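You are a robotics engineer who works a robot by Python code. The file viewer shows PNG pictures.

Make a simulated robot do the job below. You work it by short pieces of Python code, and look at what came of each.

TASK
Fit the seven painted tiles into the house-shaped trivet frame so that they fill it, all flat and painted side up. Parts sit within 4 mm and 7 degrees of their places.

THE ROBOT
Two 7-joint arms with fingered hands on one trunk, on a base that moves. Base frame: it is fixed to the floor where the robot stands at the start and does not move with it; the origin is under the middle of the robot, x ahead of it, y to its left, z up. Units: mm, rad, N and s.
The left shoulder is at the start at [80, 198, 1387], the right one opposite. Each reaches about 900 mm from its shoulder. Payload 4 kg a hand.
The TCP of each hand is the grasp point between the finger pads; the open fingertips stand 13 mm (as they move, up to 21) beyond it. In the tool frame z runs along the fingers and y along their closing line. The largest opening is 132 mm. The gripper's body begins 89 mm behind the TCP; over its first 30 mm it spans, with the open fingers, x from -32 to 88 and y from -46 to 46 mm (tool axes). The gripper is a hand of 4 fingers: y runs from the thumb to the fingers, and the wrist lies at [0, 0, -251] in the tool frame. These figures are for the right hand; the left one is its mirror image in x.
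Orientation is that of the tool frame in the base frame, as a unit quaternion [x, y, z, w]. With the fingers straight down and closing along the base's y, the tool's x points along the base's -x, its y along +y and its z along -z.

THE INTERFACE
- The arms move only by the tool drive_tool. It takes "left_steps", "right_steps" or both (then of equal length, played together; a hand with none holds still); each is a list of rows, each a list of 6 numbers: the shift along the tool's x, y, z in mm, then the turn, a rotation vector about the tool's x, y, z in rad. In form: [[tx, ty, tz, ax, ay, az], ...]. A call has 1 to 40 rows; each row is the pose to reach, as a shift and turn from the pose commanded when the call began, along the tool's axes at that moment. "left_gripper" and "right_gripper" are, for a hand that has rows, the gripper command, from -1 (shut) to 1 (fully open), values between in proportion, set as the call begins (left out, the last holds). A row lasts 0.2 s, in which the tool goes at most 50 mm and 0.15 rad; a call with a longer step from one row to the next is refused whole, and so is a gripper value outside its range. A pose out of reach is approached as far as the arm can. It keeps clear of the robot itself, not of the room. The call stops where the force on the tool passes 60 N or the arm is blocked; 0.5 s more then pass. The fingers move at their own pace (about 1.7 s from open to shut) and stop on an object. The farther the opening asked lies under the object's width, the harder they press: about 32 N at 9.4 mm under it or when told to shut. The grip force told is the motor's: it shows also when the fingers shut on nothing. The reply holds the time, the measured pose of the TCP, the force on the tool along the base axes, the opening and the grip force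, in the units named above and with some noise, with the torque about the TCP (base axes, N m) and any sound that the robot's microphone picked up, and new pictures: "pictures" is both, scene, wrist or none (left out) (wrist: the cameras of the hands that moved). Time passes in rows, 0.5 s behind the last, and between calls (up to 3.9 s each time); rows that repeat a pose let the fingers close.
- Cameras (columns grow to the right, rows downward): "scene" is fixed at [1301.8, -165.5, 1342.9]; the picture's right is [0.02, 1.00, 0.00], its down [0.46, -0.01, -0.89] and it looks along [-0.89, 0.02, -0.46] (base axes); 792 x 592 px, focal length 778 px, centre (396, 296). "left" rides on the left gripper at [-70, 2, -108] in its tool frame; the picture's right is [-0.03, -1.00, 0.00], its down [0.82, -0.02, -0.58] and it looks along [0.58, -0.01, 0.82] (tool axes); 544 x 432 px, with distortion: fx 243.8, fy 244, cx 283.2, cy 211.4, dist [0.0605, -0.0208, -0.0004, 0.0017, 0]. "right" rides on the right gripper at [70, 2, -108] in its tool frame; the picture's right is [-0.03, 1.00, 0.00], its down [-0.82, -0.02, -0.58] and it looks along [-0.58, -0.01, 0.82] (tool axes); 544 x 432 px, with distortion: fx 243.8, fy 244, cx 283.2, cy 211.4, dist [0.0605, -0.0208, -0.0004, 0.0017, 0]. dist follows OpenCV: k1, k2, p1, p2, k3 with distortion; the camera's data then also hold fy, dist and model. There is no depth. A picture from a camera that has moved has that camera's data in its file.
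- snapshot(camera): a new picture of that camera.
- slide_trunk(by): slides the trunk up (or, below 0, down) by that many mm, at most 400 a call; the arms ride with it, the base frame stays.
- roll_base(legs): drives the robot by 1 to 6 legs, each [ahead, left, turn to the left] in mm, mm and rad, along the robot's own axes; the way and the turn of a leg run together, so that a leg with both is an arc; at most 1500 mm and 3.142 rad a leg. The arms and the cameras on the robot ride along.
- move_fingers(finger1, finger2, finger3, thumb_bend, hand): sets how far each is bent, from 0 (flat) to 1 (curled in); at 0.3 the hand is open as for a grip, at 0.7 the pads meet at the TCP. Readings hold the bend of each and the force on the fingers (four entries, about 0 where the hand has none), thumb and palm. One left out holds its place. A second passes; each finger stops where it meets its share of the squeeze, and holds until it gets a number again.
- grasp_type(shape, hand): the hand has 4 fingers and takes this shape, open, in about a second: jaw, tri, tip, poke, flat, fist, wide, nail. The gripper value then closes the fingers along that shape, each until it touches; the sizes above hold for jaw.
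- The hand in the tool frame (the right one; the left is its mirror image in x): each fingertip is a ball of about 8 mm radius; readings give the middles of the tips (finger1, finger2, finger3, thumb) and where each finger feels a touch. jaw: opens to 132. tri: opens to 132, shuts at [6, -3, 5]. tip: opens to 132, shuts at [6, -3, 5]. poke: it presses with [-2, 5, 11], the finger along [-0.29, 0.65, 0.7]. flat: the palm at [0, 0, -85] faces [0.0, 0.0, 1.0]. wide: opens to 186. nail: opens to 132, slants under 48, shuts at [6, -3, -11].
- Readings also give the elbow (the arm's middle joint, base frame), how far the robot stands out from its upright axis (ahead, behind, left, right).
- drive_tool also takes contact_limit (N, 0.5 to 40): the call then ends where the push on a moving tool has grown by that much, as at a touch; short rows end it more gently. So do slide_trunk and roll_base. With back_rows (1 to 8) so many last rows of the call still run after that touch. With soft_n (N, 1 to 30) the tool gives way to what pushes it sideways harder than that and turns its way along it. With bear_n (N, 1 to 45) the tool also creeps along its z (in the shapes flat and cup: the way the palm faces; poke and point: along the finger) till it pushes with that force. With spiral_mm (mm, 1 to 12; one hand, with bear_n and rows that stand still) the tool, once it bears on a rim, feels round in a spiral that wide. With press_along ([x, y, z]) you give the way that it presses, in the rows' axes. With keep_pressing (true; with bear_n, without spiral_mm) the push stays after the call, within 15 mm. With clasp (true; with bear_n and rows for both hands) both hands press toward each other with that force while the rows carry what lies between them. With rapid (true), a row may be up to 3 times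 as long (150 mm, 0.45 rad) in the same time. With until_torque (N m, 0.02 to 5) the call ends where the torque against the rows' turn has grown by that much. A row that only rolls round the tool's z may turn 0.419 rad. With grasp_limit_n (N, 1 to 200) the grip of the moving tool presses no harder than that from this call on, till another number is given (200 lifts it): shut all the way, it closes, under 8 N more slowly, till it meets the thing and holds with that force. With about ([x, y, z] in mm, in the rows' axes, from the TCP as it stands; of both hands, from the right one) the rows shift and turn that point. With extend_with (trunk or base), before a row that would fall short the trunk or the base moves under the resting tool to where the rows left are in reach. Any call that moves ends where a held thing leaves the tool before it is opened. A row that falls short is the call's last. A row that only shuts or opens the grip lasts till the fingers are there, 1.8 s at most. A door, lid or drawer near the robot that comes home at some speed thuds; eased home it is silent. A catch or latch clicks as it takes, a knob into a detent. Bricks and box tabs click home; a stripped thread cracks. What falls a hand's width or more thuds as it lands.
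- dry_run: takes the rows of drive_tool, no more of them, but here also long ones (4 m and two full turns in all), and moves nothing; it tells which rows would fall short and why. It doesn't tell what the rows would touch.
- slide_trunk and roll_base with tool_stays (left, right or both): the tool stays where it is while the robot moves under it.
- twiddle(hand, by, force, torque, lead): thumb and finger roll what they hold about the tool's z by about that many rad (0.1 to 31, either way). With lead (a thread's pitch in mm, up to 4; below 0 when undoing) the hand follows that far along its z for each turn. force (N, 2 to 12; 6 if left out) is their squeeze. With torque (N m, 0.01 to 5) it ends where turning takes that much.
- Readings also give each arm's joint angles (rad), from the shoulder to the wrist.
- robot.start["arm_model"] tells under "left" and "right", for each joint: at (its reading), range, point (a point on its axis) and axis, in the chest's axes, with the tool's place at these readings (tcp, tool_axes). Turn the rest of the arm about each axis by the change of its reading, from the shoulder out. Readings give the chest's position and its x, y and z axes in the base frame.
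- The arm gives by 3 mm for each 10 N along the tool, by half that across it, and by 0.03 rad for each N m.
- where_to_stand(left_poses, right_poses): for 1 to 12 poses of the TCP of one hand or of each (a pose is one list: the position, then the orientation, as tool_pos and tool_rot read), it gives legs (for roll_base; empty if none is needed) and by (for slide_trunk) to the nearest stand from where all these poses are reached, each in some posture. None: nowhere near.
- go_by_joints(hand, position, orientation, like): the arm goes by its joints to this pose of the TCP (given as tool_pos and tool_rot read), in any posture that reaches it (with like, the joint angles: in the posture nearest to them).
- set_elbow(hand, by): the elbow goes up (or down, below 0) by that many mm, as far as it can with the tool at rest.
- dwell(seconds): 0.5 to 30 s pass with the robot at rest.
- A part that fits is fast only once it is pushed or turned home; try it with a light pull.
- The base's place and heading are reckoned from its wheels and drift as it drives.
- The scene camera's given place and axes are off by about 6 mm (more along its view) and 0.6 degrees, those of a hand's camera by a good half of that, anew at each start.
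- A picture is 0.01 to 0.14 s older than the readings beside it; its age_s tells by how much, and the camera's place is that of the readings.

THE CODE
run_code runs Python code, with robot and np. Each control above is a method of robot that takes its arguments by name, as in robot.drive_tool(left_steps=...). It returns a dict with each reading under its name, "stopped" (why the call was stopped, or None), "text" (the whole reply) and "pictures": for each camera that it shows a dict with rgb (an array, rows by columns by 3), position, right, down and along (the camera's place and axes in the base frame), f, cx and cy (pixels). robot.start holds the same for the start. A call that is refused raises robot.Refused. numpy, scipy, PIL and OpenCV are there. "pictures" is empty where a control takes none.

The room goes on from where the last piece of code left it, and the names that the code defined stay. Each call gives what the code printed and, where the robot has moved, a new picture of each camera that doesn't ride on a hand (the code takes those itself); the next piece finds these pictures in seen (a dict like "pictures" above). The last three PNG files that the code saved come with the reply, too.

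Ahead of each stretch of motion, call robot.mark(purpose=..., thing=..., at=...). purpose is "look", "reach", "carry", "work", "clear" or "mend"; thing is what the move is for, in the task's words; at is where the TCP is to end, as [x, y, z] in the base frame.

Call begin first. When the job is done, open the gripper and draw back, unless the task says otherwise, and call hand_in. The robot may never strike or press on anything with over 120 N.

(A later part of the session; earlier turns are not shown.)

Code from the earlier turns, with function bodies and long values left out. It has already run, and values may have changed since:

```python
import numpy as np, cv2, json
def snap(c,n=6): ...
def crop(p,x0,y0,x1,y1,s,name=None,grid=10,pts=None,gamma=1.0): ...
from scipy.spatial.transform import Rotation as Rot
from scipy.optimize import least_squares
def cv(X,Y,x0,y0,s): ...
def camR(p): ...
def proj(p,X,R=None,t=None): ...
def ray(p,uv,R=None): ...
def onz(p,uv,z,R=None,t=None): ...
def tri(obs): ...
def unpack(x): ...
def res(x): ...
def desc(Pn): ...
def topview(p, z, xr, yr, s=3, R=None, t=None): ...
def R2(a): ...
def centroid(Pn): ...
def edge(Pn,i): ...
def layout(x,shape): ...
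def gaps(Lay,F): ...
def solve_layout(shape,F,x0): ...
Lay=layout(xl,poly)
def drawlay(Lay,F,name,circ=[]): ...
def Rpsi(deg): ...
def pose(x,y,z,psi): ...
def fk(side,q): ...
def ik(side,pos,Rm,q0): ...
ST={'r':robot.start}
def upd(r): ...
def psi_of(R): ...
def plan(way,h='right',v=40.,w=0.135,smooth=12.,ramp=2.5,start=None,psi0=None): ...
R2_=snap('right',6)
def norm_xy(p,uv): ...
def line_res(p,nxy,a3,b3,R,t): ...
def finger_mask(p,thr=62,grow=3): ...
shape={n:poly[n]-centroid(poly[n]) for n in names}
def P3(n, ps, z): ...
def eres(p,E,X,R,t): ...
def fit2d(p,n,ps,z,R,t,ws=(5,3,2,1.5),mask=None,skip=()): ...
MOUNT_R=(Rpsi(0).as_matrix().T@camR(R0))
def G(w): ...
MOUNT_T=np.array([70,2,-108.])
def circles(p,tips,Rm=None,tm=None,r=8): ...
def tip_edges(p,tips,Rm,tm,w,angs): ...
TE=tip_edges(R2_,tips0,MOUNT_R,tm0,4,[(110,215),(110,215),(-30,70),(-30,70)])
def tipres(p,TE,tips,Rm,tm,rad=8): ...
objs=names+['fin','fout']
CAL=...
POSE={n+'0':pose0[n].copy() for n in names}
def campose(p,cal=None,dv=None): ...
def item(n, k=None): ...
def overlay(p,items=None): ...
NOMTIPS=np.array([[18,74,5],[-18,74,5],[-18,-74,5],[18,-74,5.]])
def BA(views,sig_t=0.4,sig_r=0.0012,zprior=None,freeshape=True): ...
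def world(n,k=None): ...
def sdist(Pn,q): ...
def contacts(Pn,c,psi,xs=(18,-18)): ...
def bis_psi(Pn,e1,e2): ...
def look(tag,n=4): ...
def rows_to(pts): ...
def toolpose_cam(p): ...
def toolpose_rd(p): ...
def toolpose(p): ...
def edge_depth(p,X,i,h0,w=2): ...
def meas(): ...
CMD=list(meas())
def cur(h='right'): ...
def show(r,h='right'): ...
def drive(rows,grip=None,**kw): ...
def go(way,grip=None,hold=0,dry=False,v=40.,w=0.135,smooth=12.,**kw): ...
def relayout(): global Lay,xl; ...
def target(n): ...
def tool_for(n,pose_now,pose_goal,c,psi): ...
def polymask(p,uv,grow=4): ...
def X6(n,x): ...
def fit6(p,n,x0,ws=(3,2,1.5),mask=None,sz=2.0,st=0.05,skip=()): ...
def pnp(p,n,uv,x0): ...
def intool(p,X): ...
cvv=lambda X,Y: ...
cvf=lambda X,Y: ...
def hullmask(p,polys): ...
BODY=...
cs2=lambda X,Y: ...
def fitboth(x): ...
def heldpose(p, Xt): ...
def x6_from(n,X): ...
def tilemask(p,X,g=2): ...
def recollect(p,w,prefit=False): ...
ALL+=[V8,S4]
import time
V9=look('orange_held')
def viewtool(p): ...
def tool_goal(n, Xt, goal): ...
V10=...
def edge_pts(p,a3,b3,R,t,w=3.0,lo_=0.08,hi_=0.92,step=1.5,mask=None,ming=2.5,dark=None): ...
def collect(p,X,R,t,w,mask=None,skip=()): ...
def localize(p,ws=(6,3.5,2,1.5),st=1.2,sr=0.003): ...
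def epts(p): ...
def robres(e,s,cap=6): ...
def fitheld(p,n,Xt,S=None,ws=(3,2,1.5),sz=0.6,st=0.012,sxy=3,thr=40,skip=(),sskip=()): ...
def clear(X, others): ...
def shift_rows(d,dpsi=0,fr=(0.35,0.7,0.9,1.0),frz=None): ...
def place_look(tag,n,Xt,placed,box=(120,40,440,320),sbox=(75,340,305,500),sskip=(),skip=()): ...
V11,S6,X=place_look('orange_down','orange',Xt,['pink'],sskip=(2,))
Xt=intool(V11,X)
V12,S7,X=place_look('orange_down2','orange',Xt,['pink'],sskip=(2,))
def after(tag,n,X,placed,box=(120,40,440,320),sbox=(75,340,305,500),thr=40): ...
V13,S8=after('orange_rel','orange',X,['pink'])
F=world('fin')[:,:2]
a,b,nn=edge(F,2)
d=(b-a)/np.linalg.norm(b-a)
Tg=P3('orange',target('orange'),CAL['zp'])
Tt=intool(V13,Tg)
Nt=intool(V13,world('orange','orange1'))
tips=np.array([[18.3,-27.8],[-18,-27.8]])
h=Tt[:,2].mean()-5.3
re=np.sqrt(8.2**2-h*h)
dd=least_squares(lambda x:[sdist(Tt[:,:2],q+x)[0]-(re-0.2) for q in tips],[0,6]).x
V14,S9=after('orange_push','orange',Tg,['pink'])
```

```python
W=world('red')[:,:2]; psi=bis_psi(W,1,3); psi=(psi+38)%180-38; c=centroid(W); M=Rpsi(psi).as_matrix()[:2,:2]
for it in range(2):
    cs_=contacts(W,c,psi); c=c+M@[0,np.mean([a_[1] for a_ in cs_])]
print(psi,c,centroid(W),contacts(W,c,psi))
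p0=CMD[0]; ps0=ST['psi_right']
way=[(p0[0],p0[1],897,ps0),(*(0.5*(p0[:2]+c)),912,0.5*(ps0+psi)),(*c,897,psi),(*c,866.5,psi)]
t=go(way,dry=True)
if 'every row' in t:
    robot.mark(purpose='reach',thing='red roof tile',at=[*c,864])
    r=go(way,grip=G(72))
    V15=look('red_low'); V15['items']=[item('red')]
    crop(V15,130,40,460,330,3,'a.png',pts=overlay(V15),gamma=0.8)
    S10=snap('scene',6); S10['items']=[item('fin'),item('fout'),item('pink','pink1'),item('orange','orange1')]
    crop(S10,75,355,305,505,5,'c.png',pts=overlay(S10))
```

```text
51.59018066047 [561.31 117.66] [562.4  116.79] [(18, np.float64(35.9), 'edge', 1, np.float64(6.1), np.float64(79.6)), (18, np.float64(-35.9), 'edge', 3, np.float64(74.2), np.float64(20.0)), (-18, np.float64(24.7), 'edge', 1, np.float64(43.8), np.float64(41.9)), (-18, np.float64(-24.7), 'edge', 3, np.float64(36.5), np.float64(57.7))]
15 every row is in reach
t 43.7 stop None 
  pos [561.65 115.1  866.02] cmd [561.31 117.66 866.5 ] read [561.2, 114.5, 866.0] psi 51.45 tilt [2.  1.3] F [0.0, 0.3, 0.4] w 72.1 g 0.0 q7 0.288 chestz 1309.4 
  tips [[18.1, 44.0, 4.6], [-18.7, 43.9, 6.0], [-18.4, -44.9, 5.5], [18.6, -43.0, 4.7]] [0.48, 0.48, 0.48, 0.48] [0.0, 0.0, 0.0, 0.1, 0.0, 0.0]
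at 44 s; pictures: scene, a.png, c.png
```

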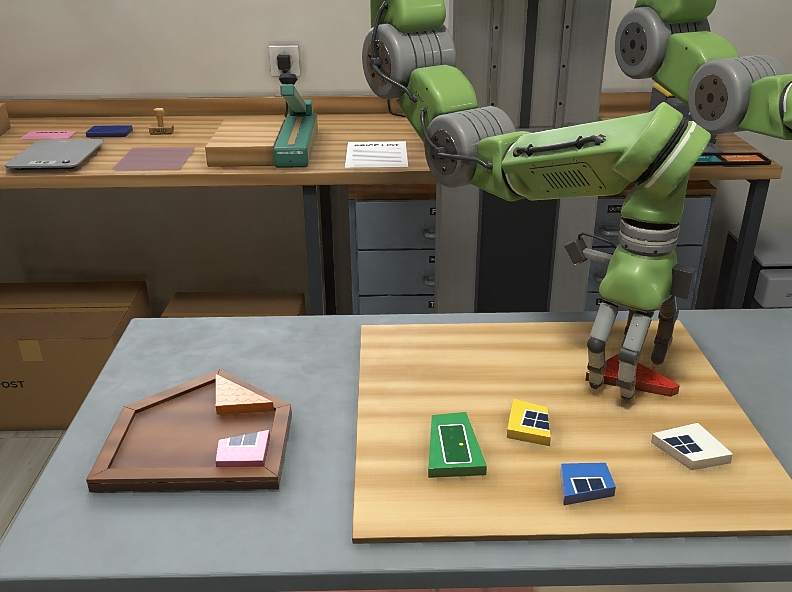

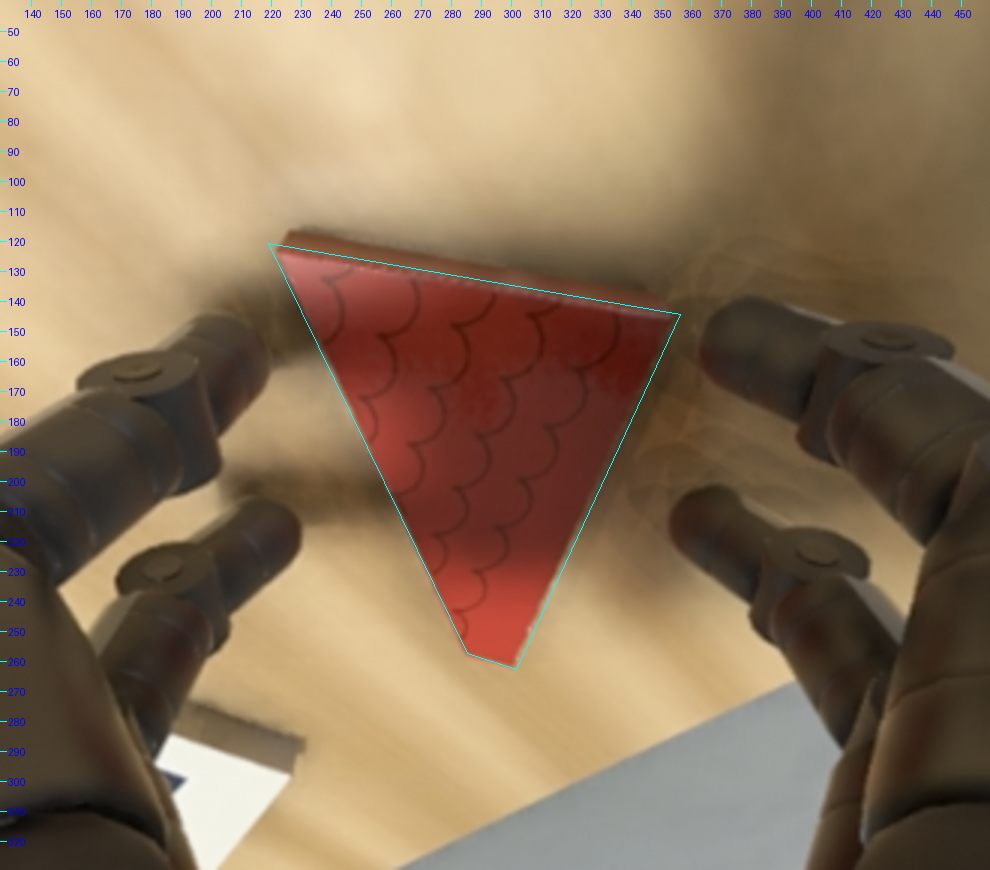

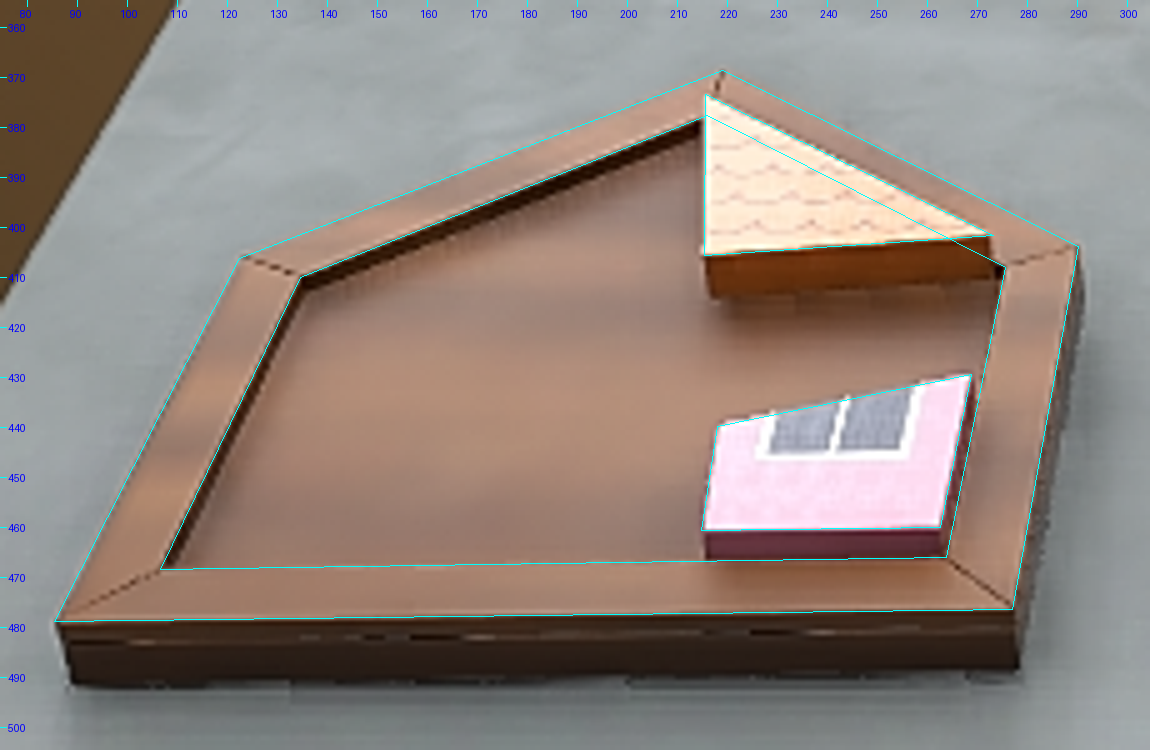

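```python
def BA(views,sig_t=0.9,sig_r=0.002,zprior=(860.4,0.5),iters=5):
    hv=[p for p in views if 'dist' in p]
    for p in hv: p.setdefault('dv',np.zeros(6))
    Z=np.array([CAL['zt'],CAL['zf'],CAL['zp']])
    blocks={'he':CAL['he'],'sc':CAL['sc'],'z':Z}
    for p in hv: blocks[('dv',id(p))]=p['dv']
    for p in views:
        for n,k,z in p['items']:
            shape[n]=np.ascontiguousarray(shape[n]); blocks[('sh',n)]=shape[n].reshape(-1)
            if not k.endswith('0'): blocks[('po',k)]=POSE[k]
    off={};N=0
    for k,v in blocks.items(): off[k]=N; N+=len(v)
    def sync(): CAL['zt'],CAL['zf'],CAL['zp']=Z
    terms=[]
    for p in views:
        for (n,k,z),E in zip(p['items'],p['E']):
            if not E: continue
            def f(p=p,n=n,k=k,z=z,E=E):
                return eres(p,E,P3(n,POSE[k],CAL[z]),*campose(p))
            wt=np.concatenate([np.full(len(e[2]),min(1,5/len(e[2]))) for e in E])
            ks=(['he',('dv',id(p))] if 'dist' in p else ['sc'])+['z',('sh',n)]+([('po',k)] if not k.endswith('0') else [])
            terms.append((f,ks,wt))
    he=CAL['he']
    terms.append((lambda:np.r_[tipres(R2_,TE,NOMTIPS,Rot.from_rotvec(he[:3]).as_matrix()@MOUNT_R,MOUNT_T+he[3:],8.3)/2.0,he[:3]/0.006,he[3:]/3.5],['he'],None))
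    terms.append((lambda:np.r_[CAL['sc'][:3]/0.01,CAL['sc'][3:]/8],['sc'],None))
    terms.append((lambda:np.r_[(Z[2]-Z[1]-6.8)/0.4,(Z[0]-zprior[0])/zprior[1]],['z'],None))
    for p in hv: terms.append((lambda p=p:np.r_[p['dv'][:3]/sig_r,p['dv'][3:]/sig_t],[('dv',id(p))],None))
    for it in range(iters):
        H=np.eye(N)*1e-2; g=np.zeros(N); cost=0
        for f,ks,wt in terms:
            r0=f(); J=[];idx=[]
            for k in ks:
                v=blocks[k]
                for j in range(len(v)):
                    v[j]+=1e-5; sync(); J.append((f()-r0)/1e-5); v[j]-=1e-5; sync(); idx.append(off[k]+j)
            J=np.array(J).T
            if wt is None: w=np.ones(len(r0)); cost+=r0@r0
            else: w=wt/(0.35**2+r0**2); cost+=(wt*np.log1p((r0/0.35)**2)).sum()
            H[np.ix_(idx,idx)]+=J.T@(w[:,None]*J); g[idx]+=J.T@(w*r0)
        dx=-np.linalg.solve(H,g)
        for k,v in blocks.items(): v+=dx[off[k]:off[k]+len(v)]
        sync()
    sd=np.sqrt(np.diag(np.linalg.inv(H)))
    print('cost %.1f'%(cost/2),'he',(he[:3]*1000).round(1),he[3:],'sd',(sd[:3]*1000).round(1),sd[3:6],'z',Z,sd[12:15])
recollect(V15,2,prefit=(5,3,2)); recollect(V14,1.5); recollect(S10,1.2)
ALL+=[V10,V14,V15,S10]
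t0=time.time(); BA(ALL)
for p in ALL: recollect(p,1.4)
BA(ALL,iters=8); print(time.time()-t0)
for p in ALL: 
    if 'dv' in p: print(p['tag'],p['dv'][:3]*1000,p['dv'][3:])
for n in objs: print(n,desc(shape[n]))
print(relayout()); print(*gaps(Lay,world('fin')[:,:2]),sep='\n')
print(intool(V15,world('red')))
crop(V15,190,90,400,290,5,'a.png',pts=overlay(V15)+epts(V15),gamma=0.8)
```

```text
cost 131.2 he [1.9 3.1 7. ] [-2.42 -4.32 -2.35] sd [1.1 1.  2.1] [0.34 0.36 0.45] z [859.92 857.38 864.44] [0.41 0.57 0.56]
cost 129.5 he [2. 3. 7.] [-2.4  -4.31 -2.36] sd [1.1 1.  2.1] [0.34 0.36 0.45] z [859.92 857.4  864.45] [0.41 0.57 0.56]
15.06139063835144
r2 [-0.84  0.95 -0.81] [-0.16 -0.6   0.57]
pink_pre [-0.1   0.13 -1.57] [-0.45  0.17 -0.04]
pink_low [0.02 0.17 0.23] [ 0.1  -0.06  0.02]
pink_touch [-0.17  0.34 -0.06] [ 0.25 -0.65  0.39]
pink_held2 [ 0.08 -0.08 -0.23] [ 0.37 -0.1   0.24]
pink_over [-1.09 -0.03  0.08] [-0.34  0.09 -0.05]
pink_down [-1.37 -0.85 -0.54] [-0.4  -0.48  0.27]
pink_rel [-1.28  0.44  0.64] [ 0.14  0.17 -0.23]
orange_low [-0.27  0.43  1.16] [-0.22 -0.57  0.03]
orange_over [-0.67  0.73 -0.65] [-0.14  0.92  0.01]
orange_push [-0.62  0.87  0.57] [ 0.57  0.65 -0.05]
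red_low [-0.19  0.11  0.36] [0.15 0.43 0.36]
orange len [92.34 60.58 64.18] dir [  60.71  -75.5  -160.07] ang [40.78 43.79 95.43] area -1935
red len [64.8  85.27 11.54 95.21] dir [ 128.92   34.44  -61.47 -111.65] ang [ 60.57  85.52  84.09 129.82] area -3176
yellow len [38.94 51.57 44.14 56.11] dir [  62.58   -7.8  -109.46  165.5 ] ang [ 77.09 109.62  78.34  94.95] area -2179
blue len [44.63 34.49 51.01 46.28] dir [ 89.79   0.56 -77.11 174.1 ] ang [ 95.69  90.77 102.33  71.21] area -1887
pink len [48.42 45.91 32.45 51.07] dir [ 114.36   24.    -60.93 -137.64] ang [ 72.    89.63  95.07 103.29] area -1918
white len [55.55 53.89 44.12 51.48] dir [ 107.51   17.19  -77.25 -149.83] ang [ 77.34  89.68  85.56 107.42] area -2581
green len [37.   89.38 56.34 86.5 ] dir [ 97.6    7.3  -87.61 174.52] ang [103.08  89.7   85.08  82.14] area -4067
fin len [ 95.89  96.86  96.64  95.77 151.27] dir [179.76 128.61  51.08  -0.01 -90.06] ang [ 89.81 128.85 102.48 128.91  89.95] area -19047
fout len [118.06 116.18 115.69 118.51 181.01] dir [179.78 128.53  51.1   -0.18 -90.23] ang [ 90.02 128.75 102.57 128.72  89.94] area -27964
[1.18 1.34]
[1.06 1.43 1.6  1.03 1.09 1.21 1.22 0.9  1.11 1.16 0.84 1.66 1.31 1.1  1.14 1.34 1.17 1.11 1.2  0.94]
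[1.7  1.07 1.43 1.35 1.33 1.49 1.18 1.24 1.67 0.94 1.19 1.37 1.25 1.24 1.26 1.53 1.44 1.32 1.51 1.29]
[[ 37.87 -32.33   6.41]
 [ 23.79  30.92   6.39]
 [-57.74   5.94   6.58]
 [-53.24  -4.68   6.57]]
at 44 s; pictures: a.png
```

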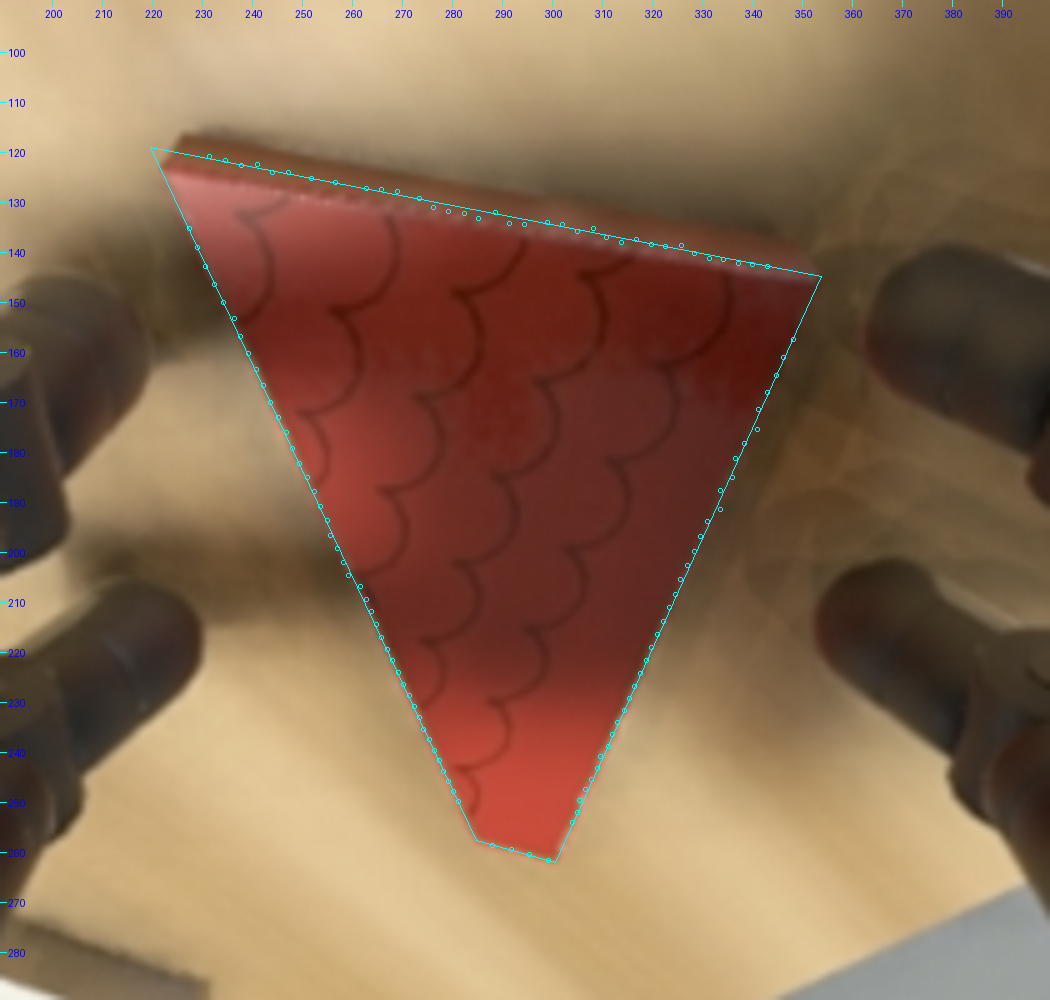

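```python
def collect(p,X,R,t,w,mask=None,skip=()):
    E=[]; fr=len(X)==5; inner=fr and np.linalg.norm(X[4]-X[0])<165
    for i in range(len(X)):
        if i in skip: continue
        a,b=X[i],X[(i+1)%len(X)]; nn=np.r_[edge(X[:,:2],i)[2],0]*(-1 if inner else 1)
        v=t-0.5*(a+b); vis=nn@v/np.linalg.norm(v)>0.08
        uv,f=edge_pts(p,a,b,R,t,w,mask=mask,dark=nn if ((vis and fr) or inner) else None)
        if len(uv)>=3: E.append((i,uv,norm_xy(p,uv)))
    return E
v0=onz(V15,[cv(160,170,190,90,5)],CAL['zt'],*campose(V15))[0]
shape['red'][0]=v0[:2]-POSE['red0'][:2]
for k in range(2):
    for p in ALL: recollect(p,1.4)
    BA(ALL,iters=5)
for n in objs: print(n,desc(shape[n]))
print(relayout()); print(*gaps(Lay,world('fin')[:,:2]),sep='\n')
Xt=intool(V15,world('red')); print(Xt)
print(contacts(world('red')[:,:2],viewtool(V15)[1][:2],51.5))
for n in('pink','orange'): print(n,(P3(n,target(n),0)-world(n,n+'1'))[:,:2].round(1).tolist(),clear(world(n,n+'1'),[]))
crop(V15,190,90,400,290,5,'a.png',pts=overlay(V15)+epts(V15),gamma=0.8)
```

```text
cost 132.3 he [1.9 2.7 7.4] [-2.31 -4.23 -2.43] sd [1.1 1.  2.1] [0.34 0.36 0.45] z [859.87 857.32 864.41] [0.41 0.57 0.56]
cost 132.8 he [1.9 2.6 7.5] [-2.28 -4.21 -2.46] sd [1.1 1.  2.1] [0.34 0.36 0.45] z [859.85 857.31 864.4 ] [0.41 0.57 0.56]
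orange len [92.4  60.81 64.2 ] dir [  60.67  -75.55 -160.27] ang [40.94 43.77 95.28] area -1943
red len [64.26 85.3  11.67 94.27] dir [ 129.6    34.51  -61.54 -111.72] ang [ 61.32  84.91  83.94 129.83] area -3152
yellow len [39.   51.67 44.21 56.18] dir [  62.56   -7.82 -109.53  165.47] ang [ 77.09 109.62  78.29  95.  ] area -2186
blue len [43.75 34.55 51.02 46.34] dir [ 89.91   0.56 -77.11 173.  ] ang [ 96.91  90.65 102.33  70.11] area -1867
pink len [48.45 45.96 32.48 51.01] dir [ 114.34   23.97  -61.16 -137.64] ang [ 71.99  89.63  94.87 103.51] area -1918
white len [55.58 53.94 44.15 51.54] dir [ 107.47   17.19  -77.29 -149.84] ang [ 77.31  89.71  85.53 107.45] area -2585
green len [36.98 89.48 56.53 86.62] dir [ 97.57   7.3  -87.64 174.4 ] ang [103.18  89.73  85.06  82.04] area -4079
fin len [ 96.05  96.99  96.79  95.88 151.54] dir [179.72 128.55  51.06  -0.03 -90.08] ang [ 89.8  128.83 102.5  128.91  89.95] area -19106
fout len [118.27 116.31 115.87 118.64 181.32] dir [179.74 128.47  51.07  -0.2  -90.26] ang [ 90.   128.73 102.6  128.73  89.94] area -28047
[1.16 1.51]
[1.18 1.26 1.35 1.16 1.06 1.24 1.11 0.85 1.22 1.19 0.9  1.5  1.19 1.18 1.11 1.31 1.2  1.15 1.15 0.89]
[1.59 1.51 1.62 1.45 1.41 1.71 1.38 1.26 1.67 1.47 1.41 1.61 1.47 1.3  1.43 1.7  1.54 1.56 1.65 1.49]
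[[ 35.87 -31.95   7.31]
 [ 22.67  30.94   7.3 ]
 [-58.92   6.09   7.53]
 [-54.37  -4.65   7.52]]
[(18, np.float64(37.9), 'edge', 1, np.float64(2.4), np.float64(82.9)), (18, np.float64(-34.8), 'edge', 3, np.float64(78.0), np.float64(16.3)), (-18, np.float64(26.9), 'edge', 1, np.float64(40.0), np.float64(45.3)), (-18, np.float64(-24.0), 'edge', 3, np.float64(40.4), np.float64(53.9))]
pink [[-0.7, -0.4], [-0.7, -0.5], [-0.8, -0.5], [-0.8, -0.4]] {'wall3': [0.7, 0.8], 'wall4': [0.4, 0.5]}
orange [[0.1, -0.0], [0.7, -0.5], [0.2, -0.5]] {'wall1': [1.7, 58.4], 'wall2': [0.4, 1.1], 'wall3': [2.5, 63.1]}
at 44 s; pictures: a.png
```

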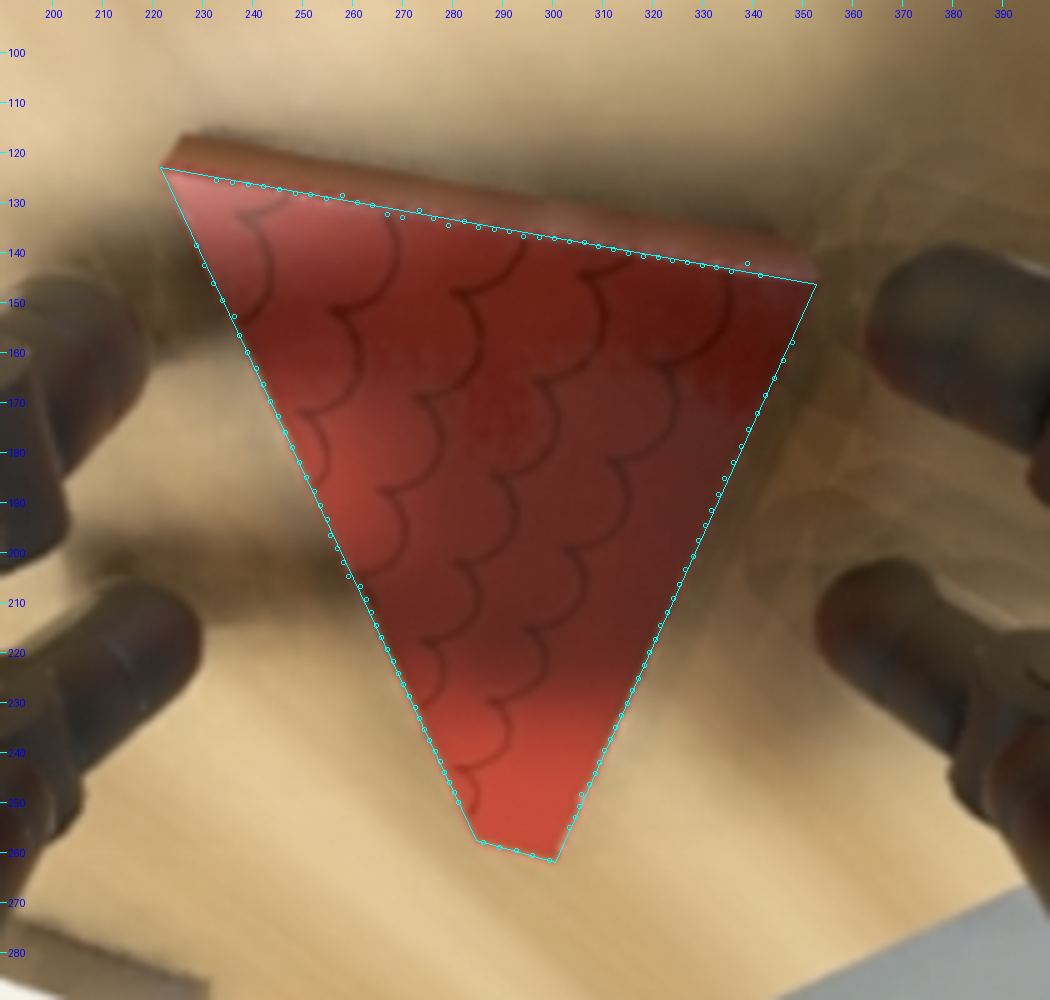

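```python
row=[-3.0,1.4,2.6,0,0,0]
robot.mark(purpose='reach',thing='red roof tile',at=list(CMD[0]+CMD[1].apply(row[:3])))
r=drive([row]*8,grip=-1,grasp_limit_n=3)
V16=look('red_held'); V16['items']=[item('red')]
ps,E,e=fit2d(V16,'red',POSE['red0'],CAL['zt']-1.0,*campose(V16),ws=(4,2.5,1.5),mask=finger_mask(V16,35,2))
Xw=P3('red',ps,CAL['zt']-1.0); Xt=intool(V16,Xw); print(Xt,e)
crop(V16,130,40,460,330,3,'a.png',pts=[proj(V16,Xw,*campose(V16))],gamma=0.8)
```

```text
t 45.8 stop None 
  pos [562.21 118.86 864.25] cmd [562.07 120.88 863.9 ] read [562.4, 118.0, 865.0] psi 51.43 tilt [ 2.8 -0.3] F [0.6, -0.1, 0.7] w 44.5 g 3.1 q7 0.304 chestz 1309.3 
  tips [[18.2, 34.6, 4.4], [-17.3, 22.7, 4.8], [-18.4, -22.6, 4.5], [19.0, -34.3, 4.4]] [0.54, 0.61, 0.61, 0.54] [2.1, 2.7, 2.7, 0.1, 2.3, 0.1]
   right_touch: [[20.2, 28.6, 4.3], [-17.0, 16.8, 5.1], [-16.6, -16.9, 5.0], [19.9, -28.3, 5.5]]
[[ 39.19 -33.33   5.42]
 [ 25.75  29.51   5.29]
 [-55.75   4.34   5.47]
 [-51.15  -6.38   5.49]] 0.27867276106704136
at 46 s; pictures: scene, a.png
```

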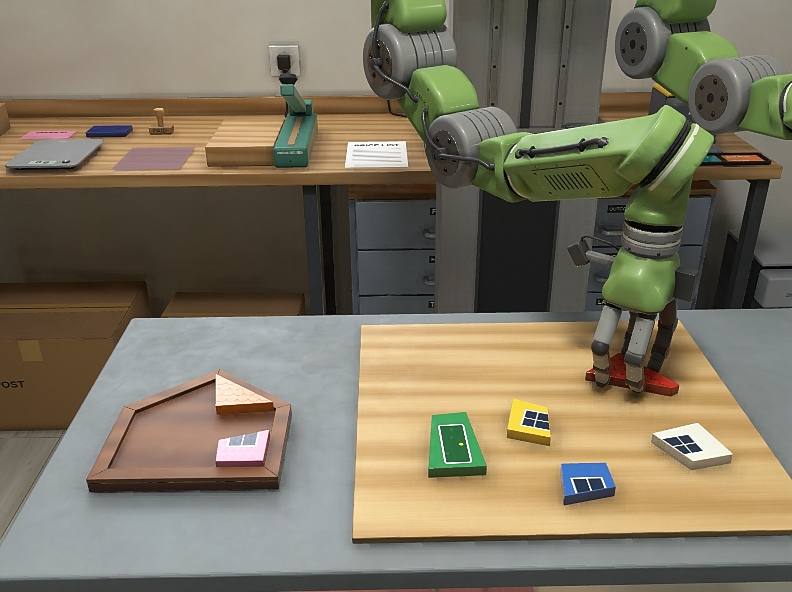

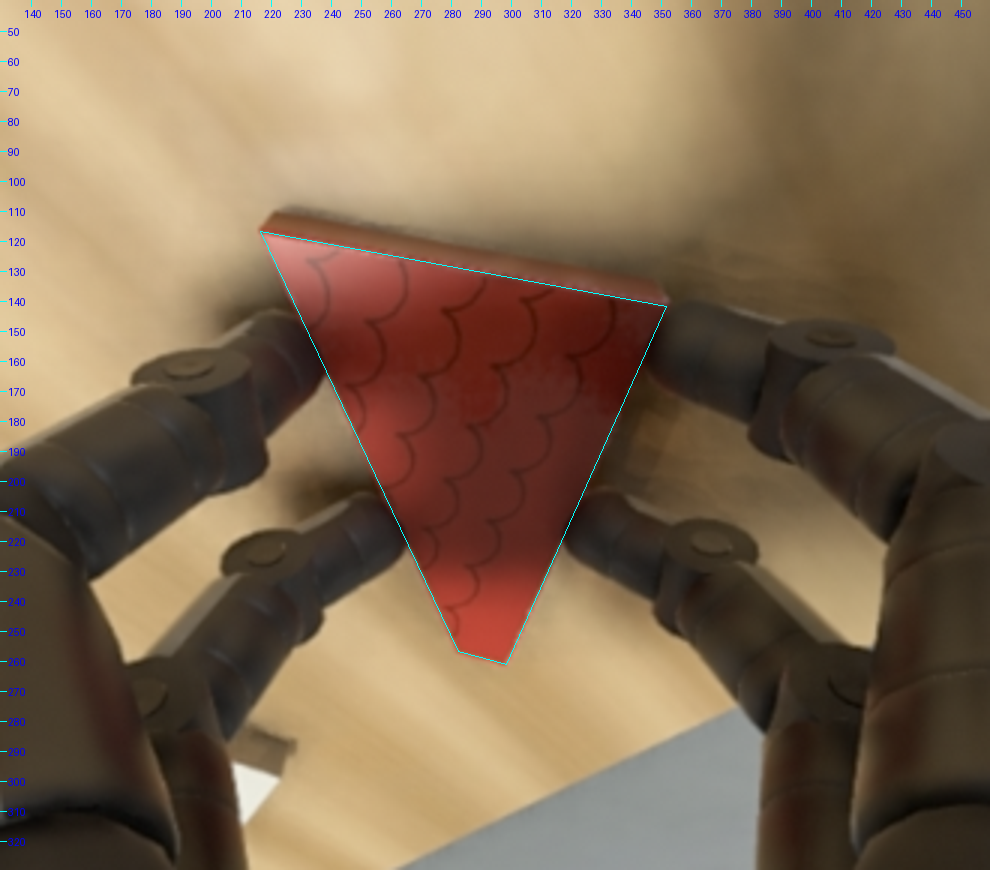

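```python
S11=snap('scene',6)
Rt,tt=viewtool(V16); Rs,ts=campose(S11)
tipsw=np.array(ST['r']['right_fingertips'])@Rt.T+tt
crop(S11,570,335,700,415,9,'c.png',pts=circles(S11,tipsw,Rs,ts)+[proj(S11,world('red'),Rs,ts)],gamma=0.7)
crop(V16,190,100,400,260,6,'a.png',gamma=0.55)
x0=x6_from('red',Xw)
for V,nm in ((V16,'red'),):
    R,t=campose(V); E=collect(V,Xw,R,t,1.5,finger_mask(V,35,2))
    s_=least_squares(lambda x:eres(V,E,P3(nm,x[:3],x[3]),R,t),np.r_[ps,860],loss='soft_l1',f_scale=0.3); print(intool(V,P3(nm,s_.x[:3],s_.x[3])))
print(toolpose_cam(V15)[1],toolpose_cam(V16)[1],toolpose_cam(V9)[1],V15['dv'])
```

```text
[[ 39.45 -33.28   4.75]
 [ 25.98  29.56   4.62]
 [-55.51   4.36   4.8 ]
 [-50.9   -6.36   4.82]]
[562.1  115.7  866.04] [562.03 119.71 863.49] [554.09 -67.32 862.76] [ 0.   -0.   -0.   -0.3  -0.2   1.22]
at 46 s; pictures: c.png, a.png
```

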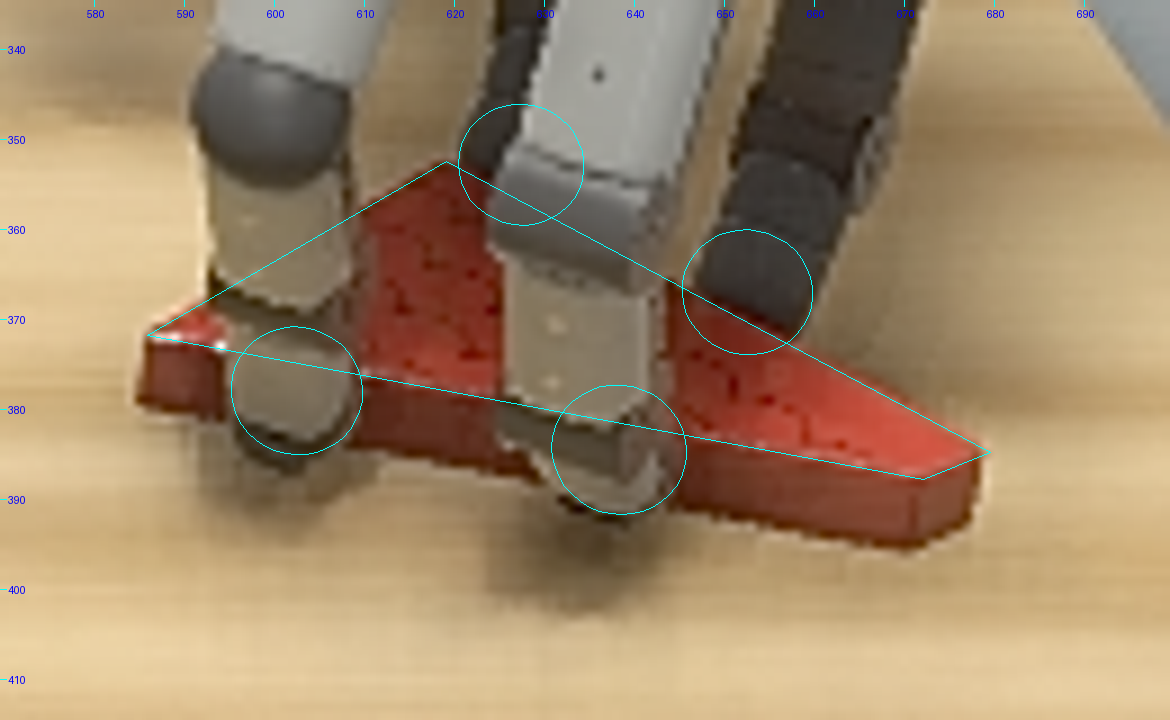

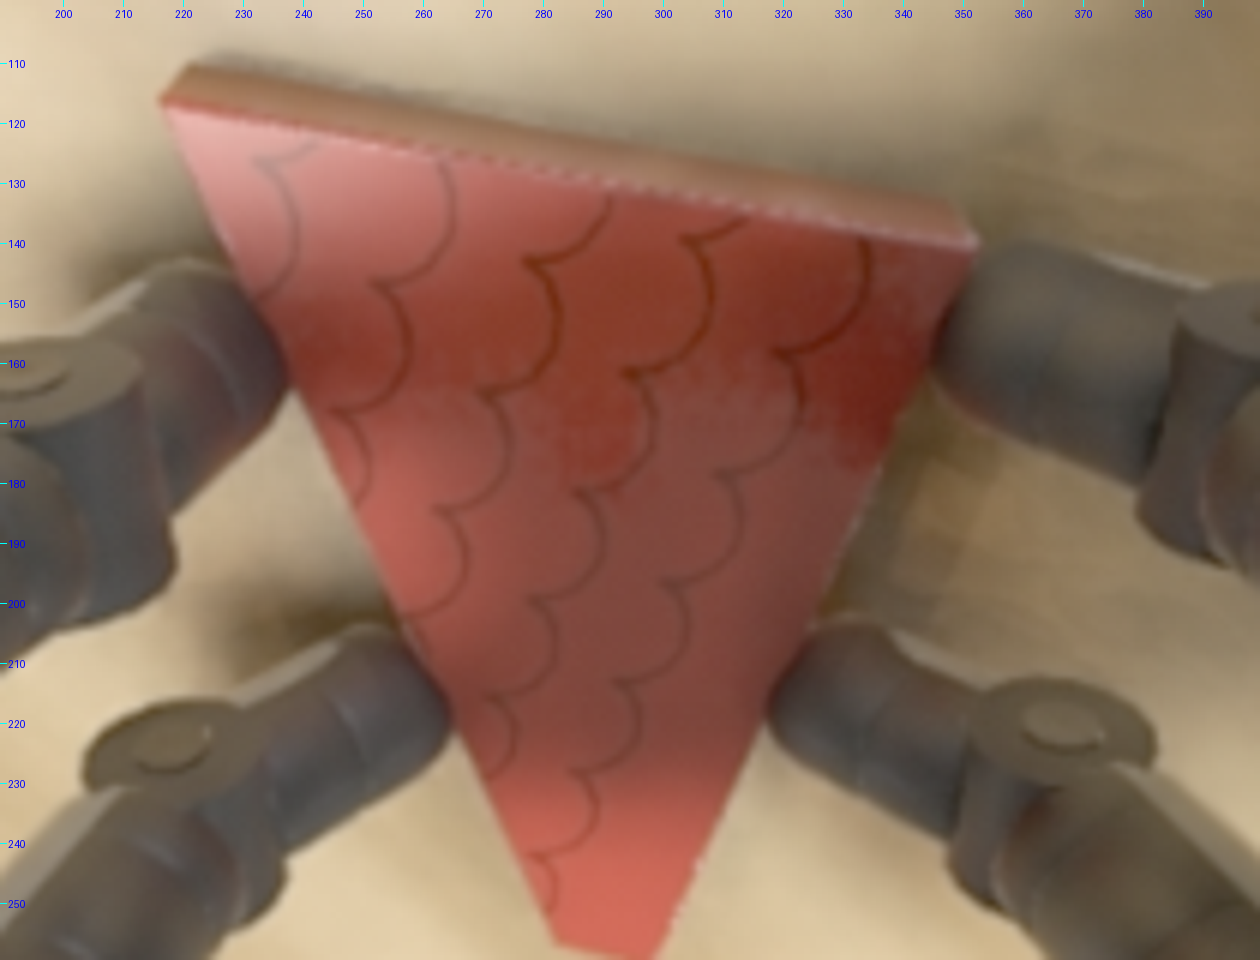

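```python
Xt=intool(V16,P3('red',s_.x[:3],s_.x[3]))
cg,pg=tool_goal('red',Xt,target('red')); print(cg,pg)
ch=cg+[2.5,0]
p0=CMD[0]; ps0=ST['psi_right']
way=[(p0[0],p0[1],892,ps0),(*(0.5*(p0[:2]+ch)),905,0.5*(ps0+pg)),(*ch,897,pg),(*ch,882,pg)]
t=go(way,dry=True)
if 'every row' in t:
    robot.mark(purpose='carry',thing='red roof tile',at=[*cg,872])
    r=go(way)
    V17,S12,X=place_look('red_over','red',Xt,['pink','orange'],box=(100,30,440,330))
```

```text
[ 608.59 -382.  ] -67.9125971736868
20 every row is in reach
t 50.8 stop None 
  pos [ 610.72 -380.99  882.18] cmd [ 611.09 -382.    882.  ] read [610.0, -381.6, 882.0] psi -67.92 tilt [-5.7  0.9] F [-0.2, -0.8, -1.1] w 44.4 g 3.2 q7 1.194 chestz 1310.2 
  tips [[18.2, 34.6, 4.4], [-17.3, 22.7, 4.8], [-18.4, -22.6, 4.5], [19.0, -34.3, 4.4]] [0.54, 0.61, 0.61, 0.54] [2.2, 2.5, 2.5, 0.1, 1.9, 0.0]
   right_touch: [[19.6, 27.7, 4.9], [-17.4, 16.8, 5.0], [-16.5, -17.8, 4.9], [20.1, -28.4, 4.7]]
dv [-3.01  4.6  -3.98] [ 0.61 -0.39 -0.27] tool [ 611.33 -381.39  881.92] psi -68.15
  res {'fin': {0: 0.01, 3: -0.32, 4: -0.04}, 'fout': {0: -0.08, 1: 0.14, 2: 0.38, 4: 0.18}, 'pink': {0: 0.07, 1: -0.19, 2: -0.07, 3: -0.09}, 'orange': {0: -0.5, 1: 0.3, 2: -0.1}}
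held res {0: -0.04, 1: 0.12, 2: -0.03, 3: -0.01} {0: -0.37, 1: -0.18, 2: -0.15, 3: -0.08}
X [[565.5, -356.8, 878.2], [628.7, -345.6, 877.1], [636.1, -430.6, 877.0], [624.4, -430.3, 877.2]] 
in tool [[39.9, -33.4, 4.2], [26.7, 29.5, 4.6], [-54.9, 4.7, 4.7], [-50.3, -6.0, 4.7]] 
target-X [[-2.5, -1.2], [-2.5, -1.2], [-2.6, -1.2], [-2.6, -1.2]] {'wall0': [2.3, 2.5], 'wall1': [3.9, 4.1], 'wall2': [3.6, 45.8]}
at 51 s; pictures: scene, a.png, c.png
```

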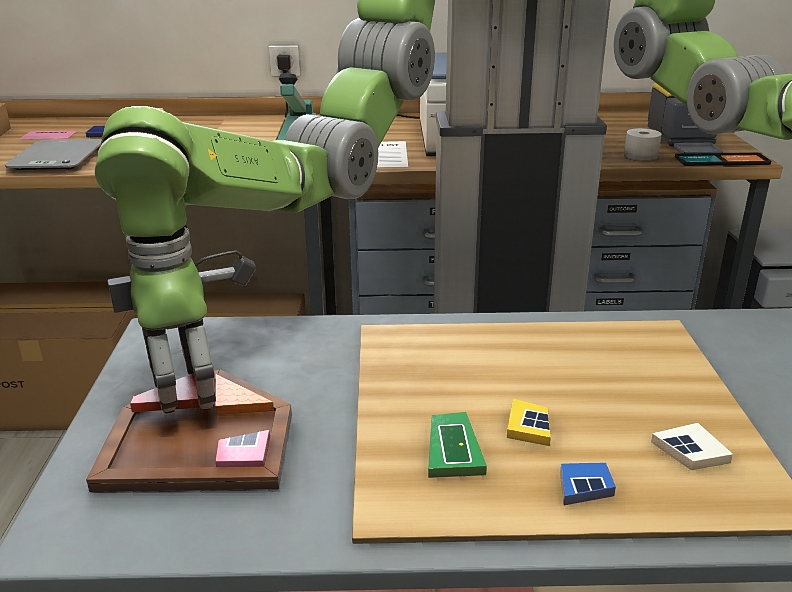

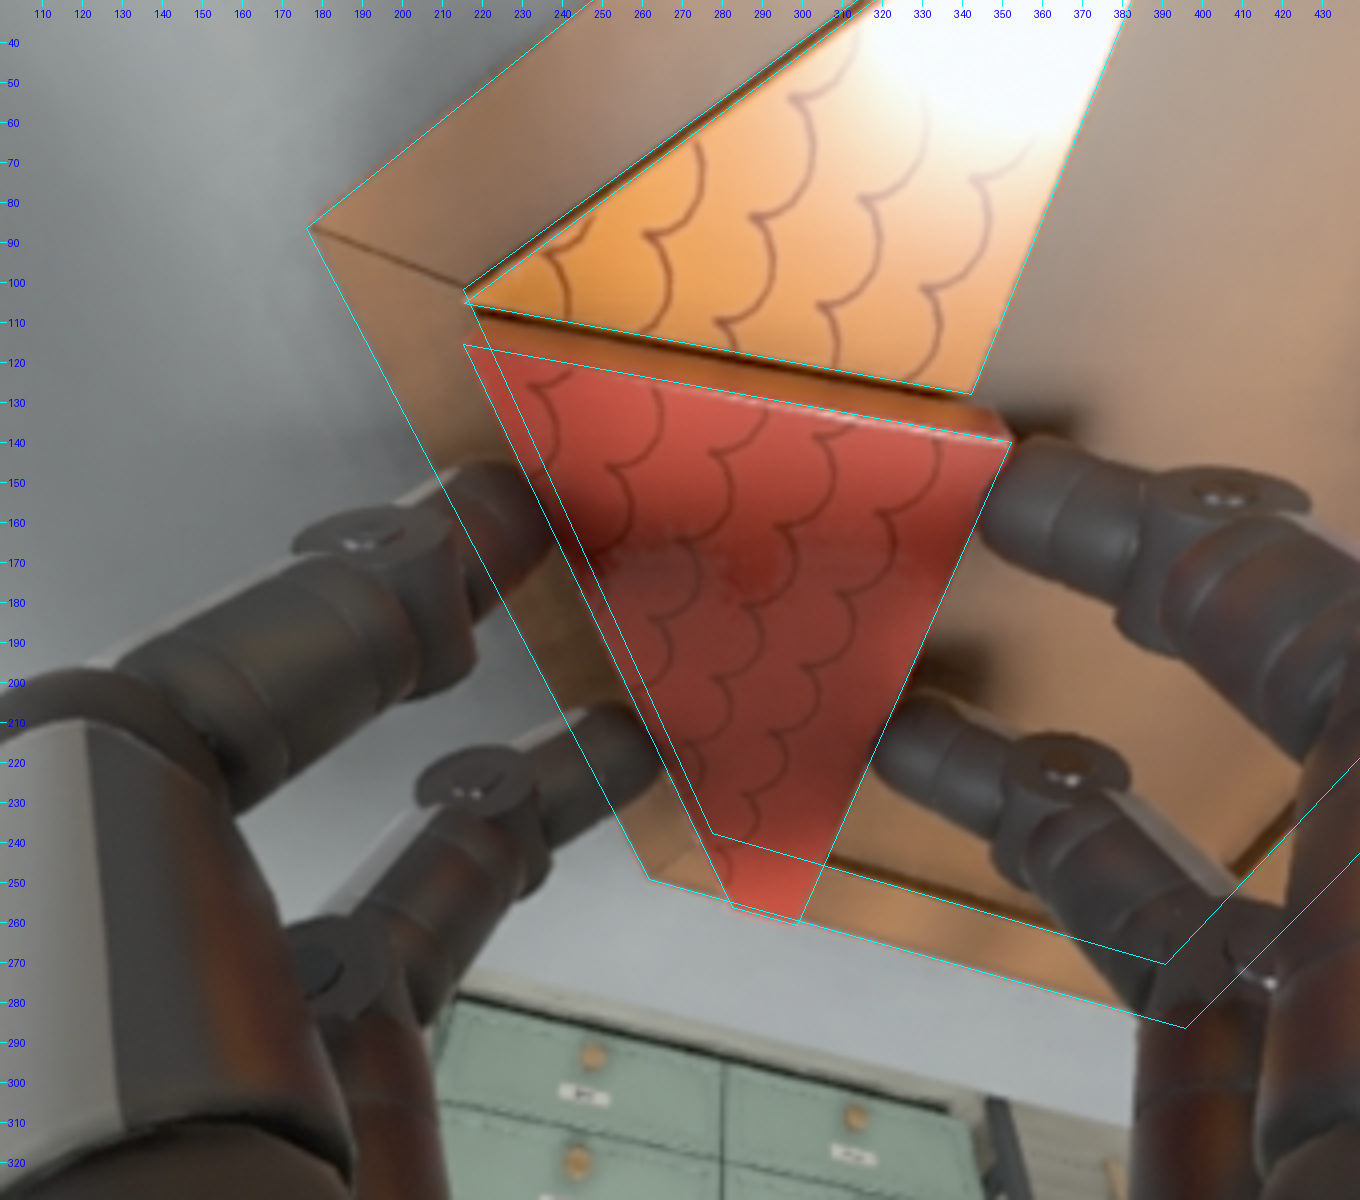

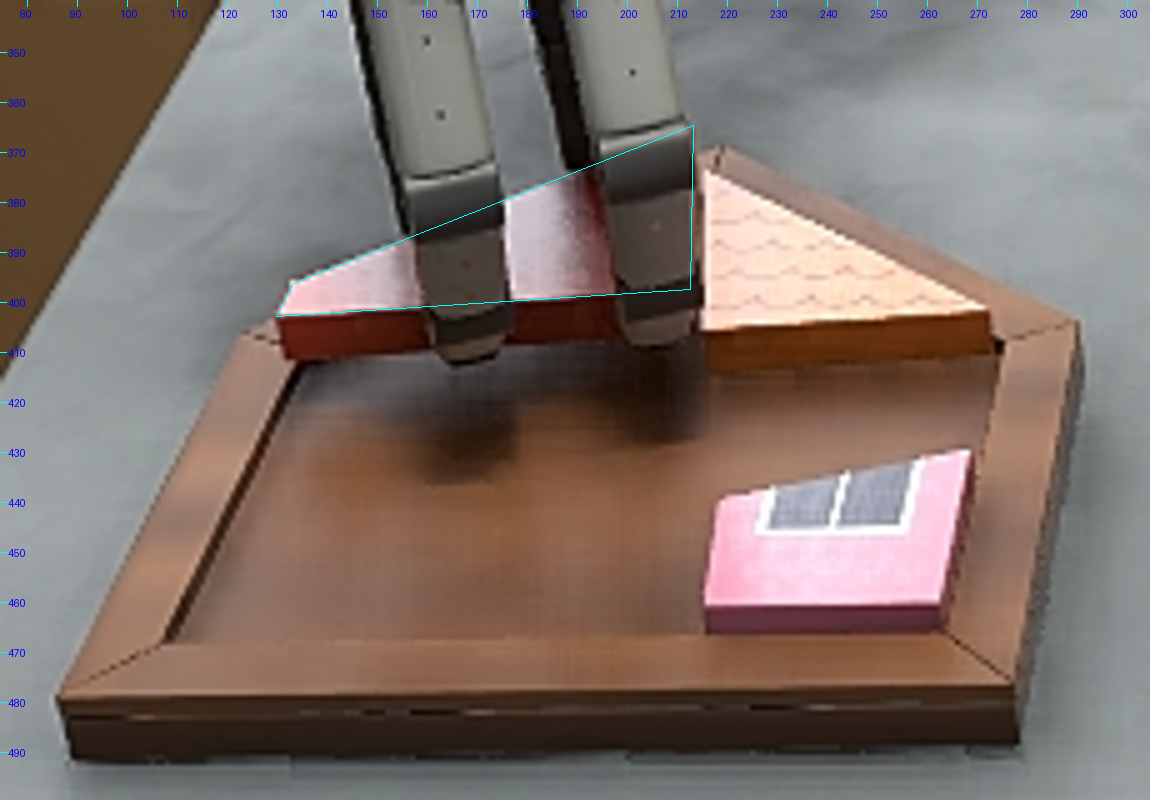

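```python
Xt=intool(V17,X)
r=drive(shift_rows([-2.0,-0.9,-9.2],fr=(0.6,0.9,1,1,1),frz=(0.2,0.5,0.75,0.92,1)),contact_limit=2.5)
def polygap(Xa,Xb):
    Xa=Xa[:,:2];Xb=Xb[:,:2]; best=-1e9
    for P_,Q_ in((Xa,Xb),(Xb,Xa)):
        for i in range(len(P_)):
            a,b,nn=edge(P_,i); best=max(best,((Q_-a)@nn).min())
    return round(best,1)
PLACED=['pink','orange']
def clear(X,others):
    F=world('fin')[:,:2]; out={}
    for f in range(5):
        a,b,nn=edge(F,f); d=(a-X[:,:2])@nn
        if d.min()<6: out['wall%d'%f]=np.sort(d)[:2].round(1).tolist()
    for m in PLACED:
        g=polygap(X,world(m,m+'1'))
        if -15<g<8: out[m]=float(g)
    return out
V18,S13,X=place_look('red_down','red',Xt,PLACED,box=(100,30,440,330))
```

```text
t 52.3 stop None 
  pos [ 609.22 -383.18  872.35] cmd [ 609.09 -382.9   872.8 ] read [608.9, -383.3, 872.3] psi -67.86 tilt [-4.7  1. ] F [1.2, 0.6, -0.9] w 44.4 g 2.4 q7 1.218 chestz 1310.2 
  tips [[18.2, 34.6, 4.4], [-17.3, 22.7, 4.8], [-18.4, -22.6, 4.5], [19.0, -34.3, 4.4]] [0.54, 0.61, 0.61, 0.54] [2.1, 2.6, 2.7, 0.1, 2.0, 0.0]
   right_touch: [[20.0, 28.1, 4.9], [-16.4, 17.9, 5.2], [-17.8, -17.0, 4.7], [20.2, -27.9, 4.5]]
dv [-1.94  5.04 -2.  ] [-0.11  0.36  0.32] tool [ 609.11 -382.82  872.67] psi -67.98
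  res {'fin': {0: 0.03, 3: -0.08, 4: -0.2}, 'fout': {0: -0.04, 1: 0.13, 2: 0.01, 4: 0.07}, 'pink': {2: -0.15, 3: -0.1}, 'orange': {0: 0.17, 1: 0.18}}
held res {0: -0.03, 1: 0.08, 2: -0.07, 3: 0.15} {0: -0.12, 1: -0.19, 2: 0.1, 3: 0.01}
X [[563.2, -358.1, 869.0], [626.4, -346.8, 867.9], [634.0, -431.7, 868.0], [622.3, -431.5, 868.2]] 
in tool [[40.1, -33.3, 4.1], [26.9, 29.6, 4.6], [-54.7, 4.8, 4.5], [-50.1, -6.0, 4.4]] 
target-X [[-0.3, 0.1], [-0.2, -0.0], [-0.5, -0.1], [-0.5, -0.0]] {'wall0': [1.1, 1.3], 'wall1': [1.3, 1.8], 'wall2': [2.7, 44.8], 'orange': 1.8}
at 52 s; pictures: scene, a.png, c.png
```

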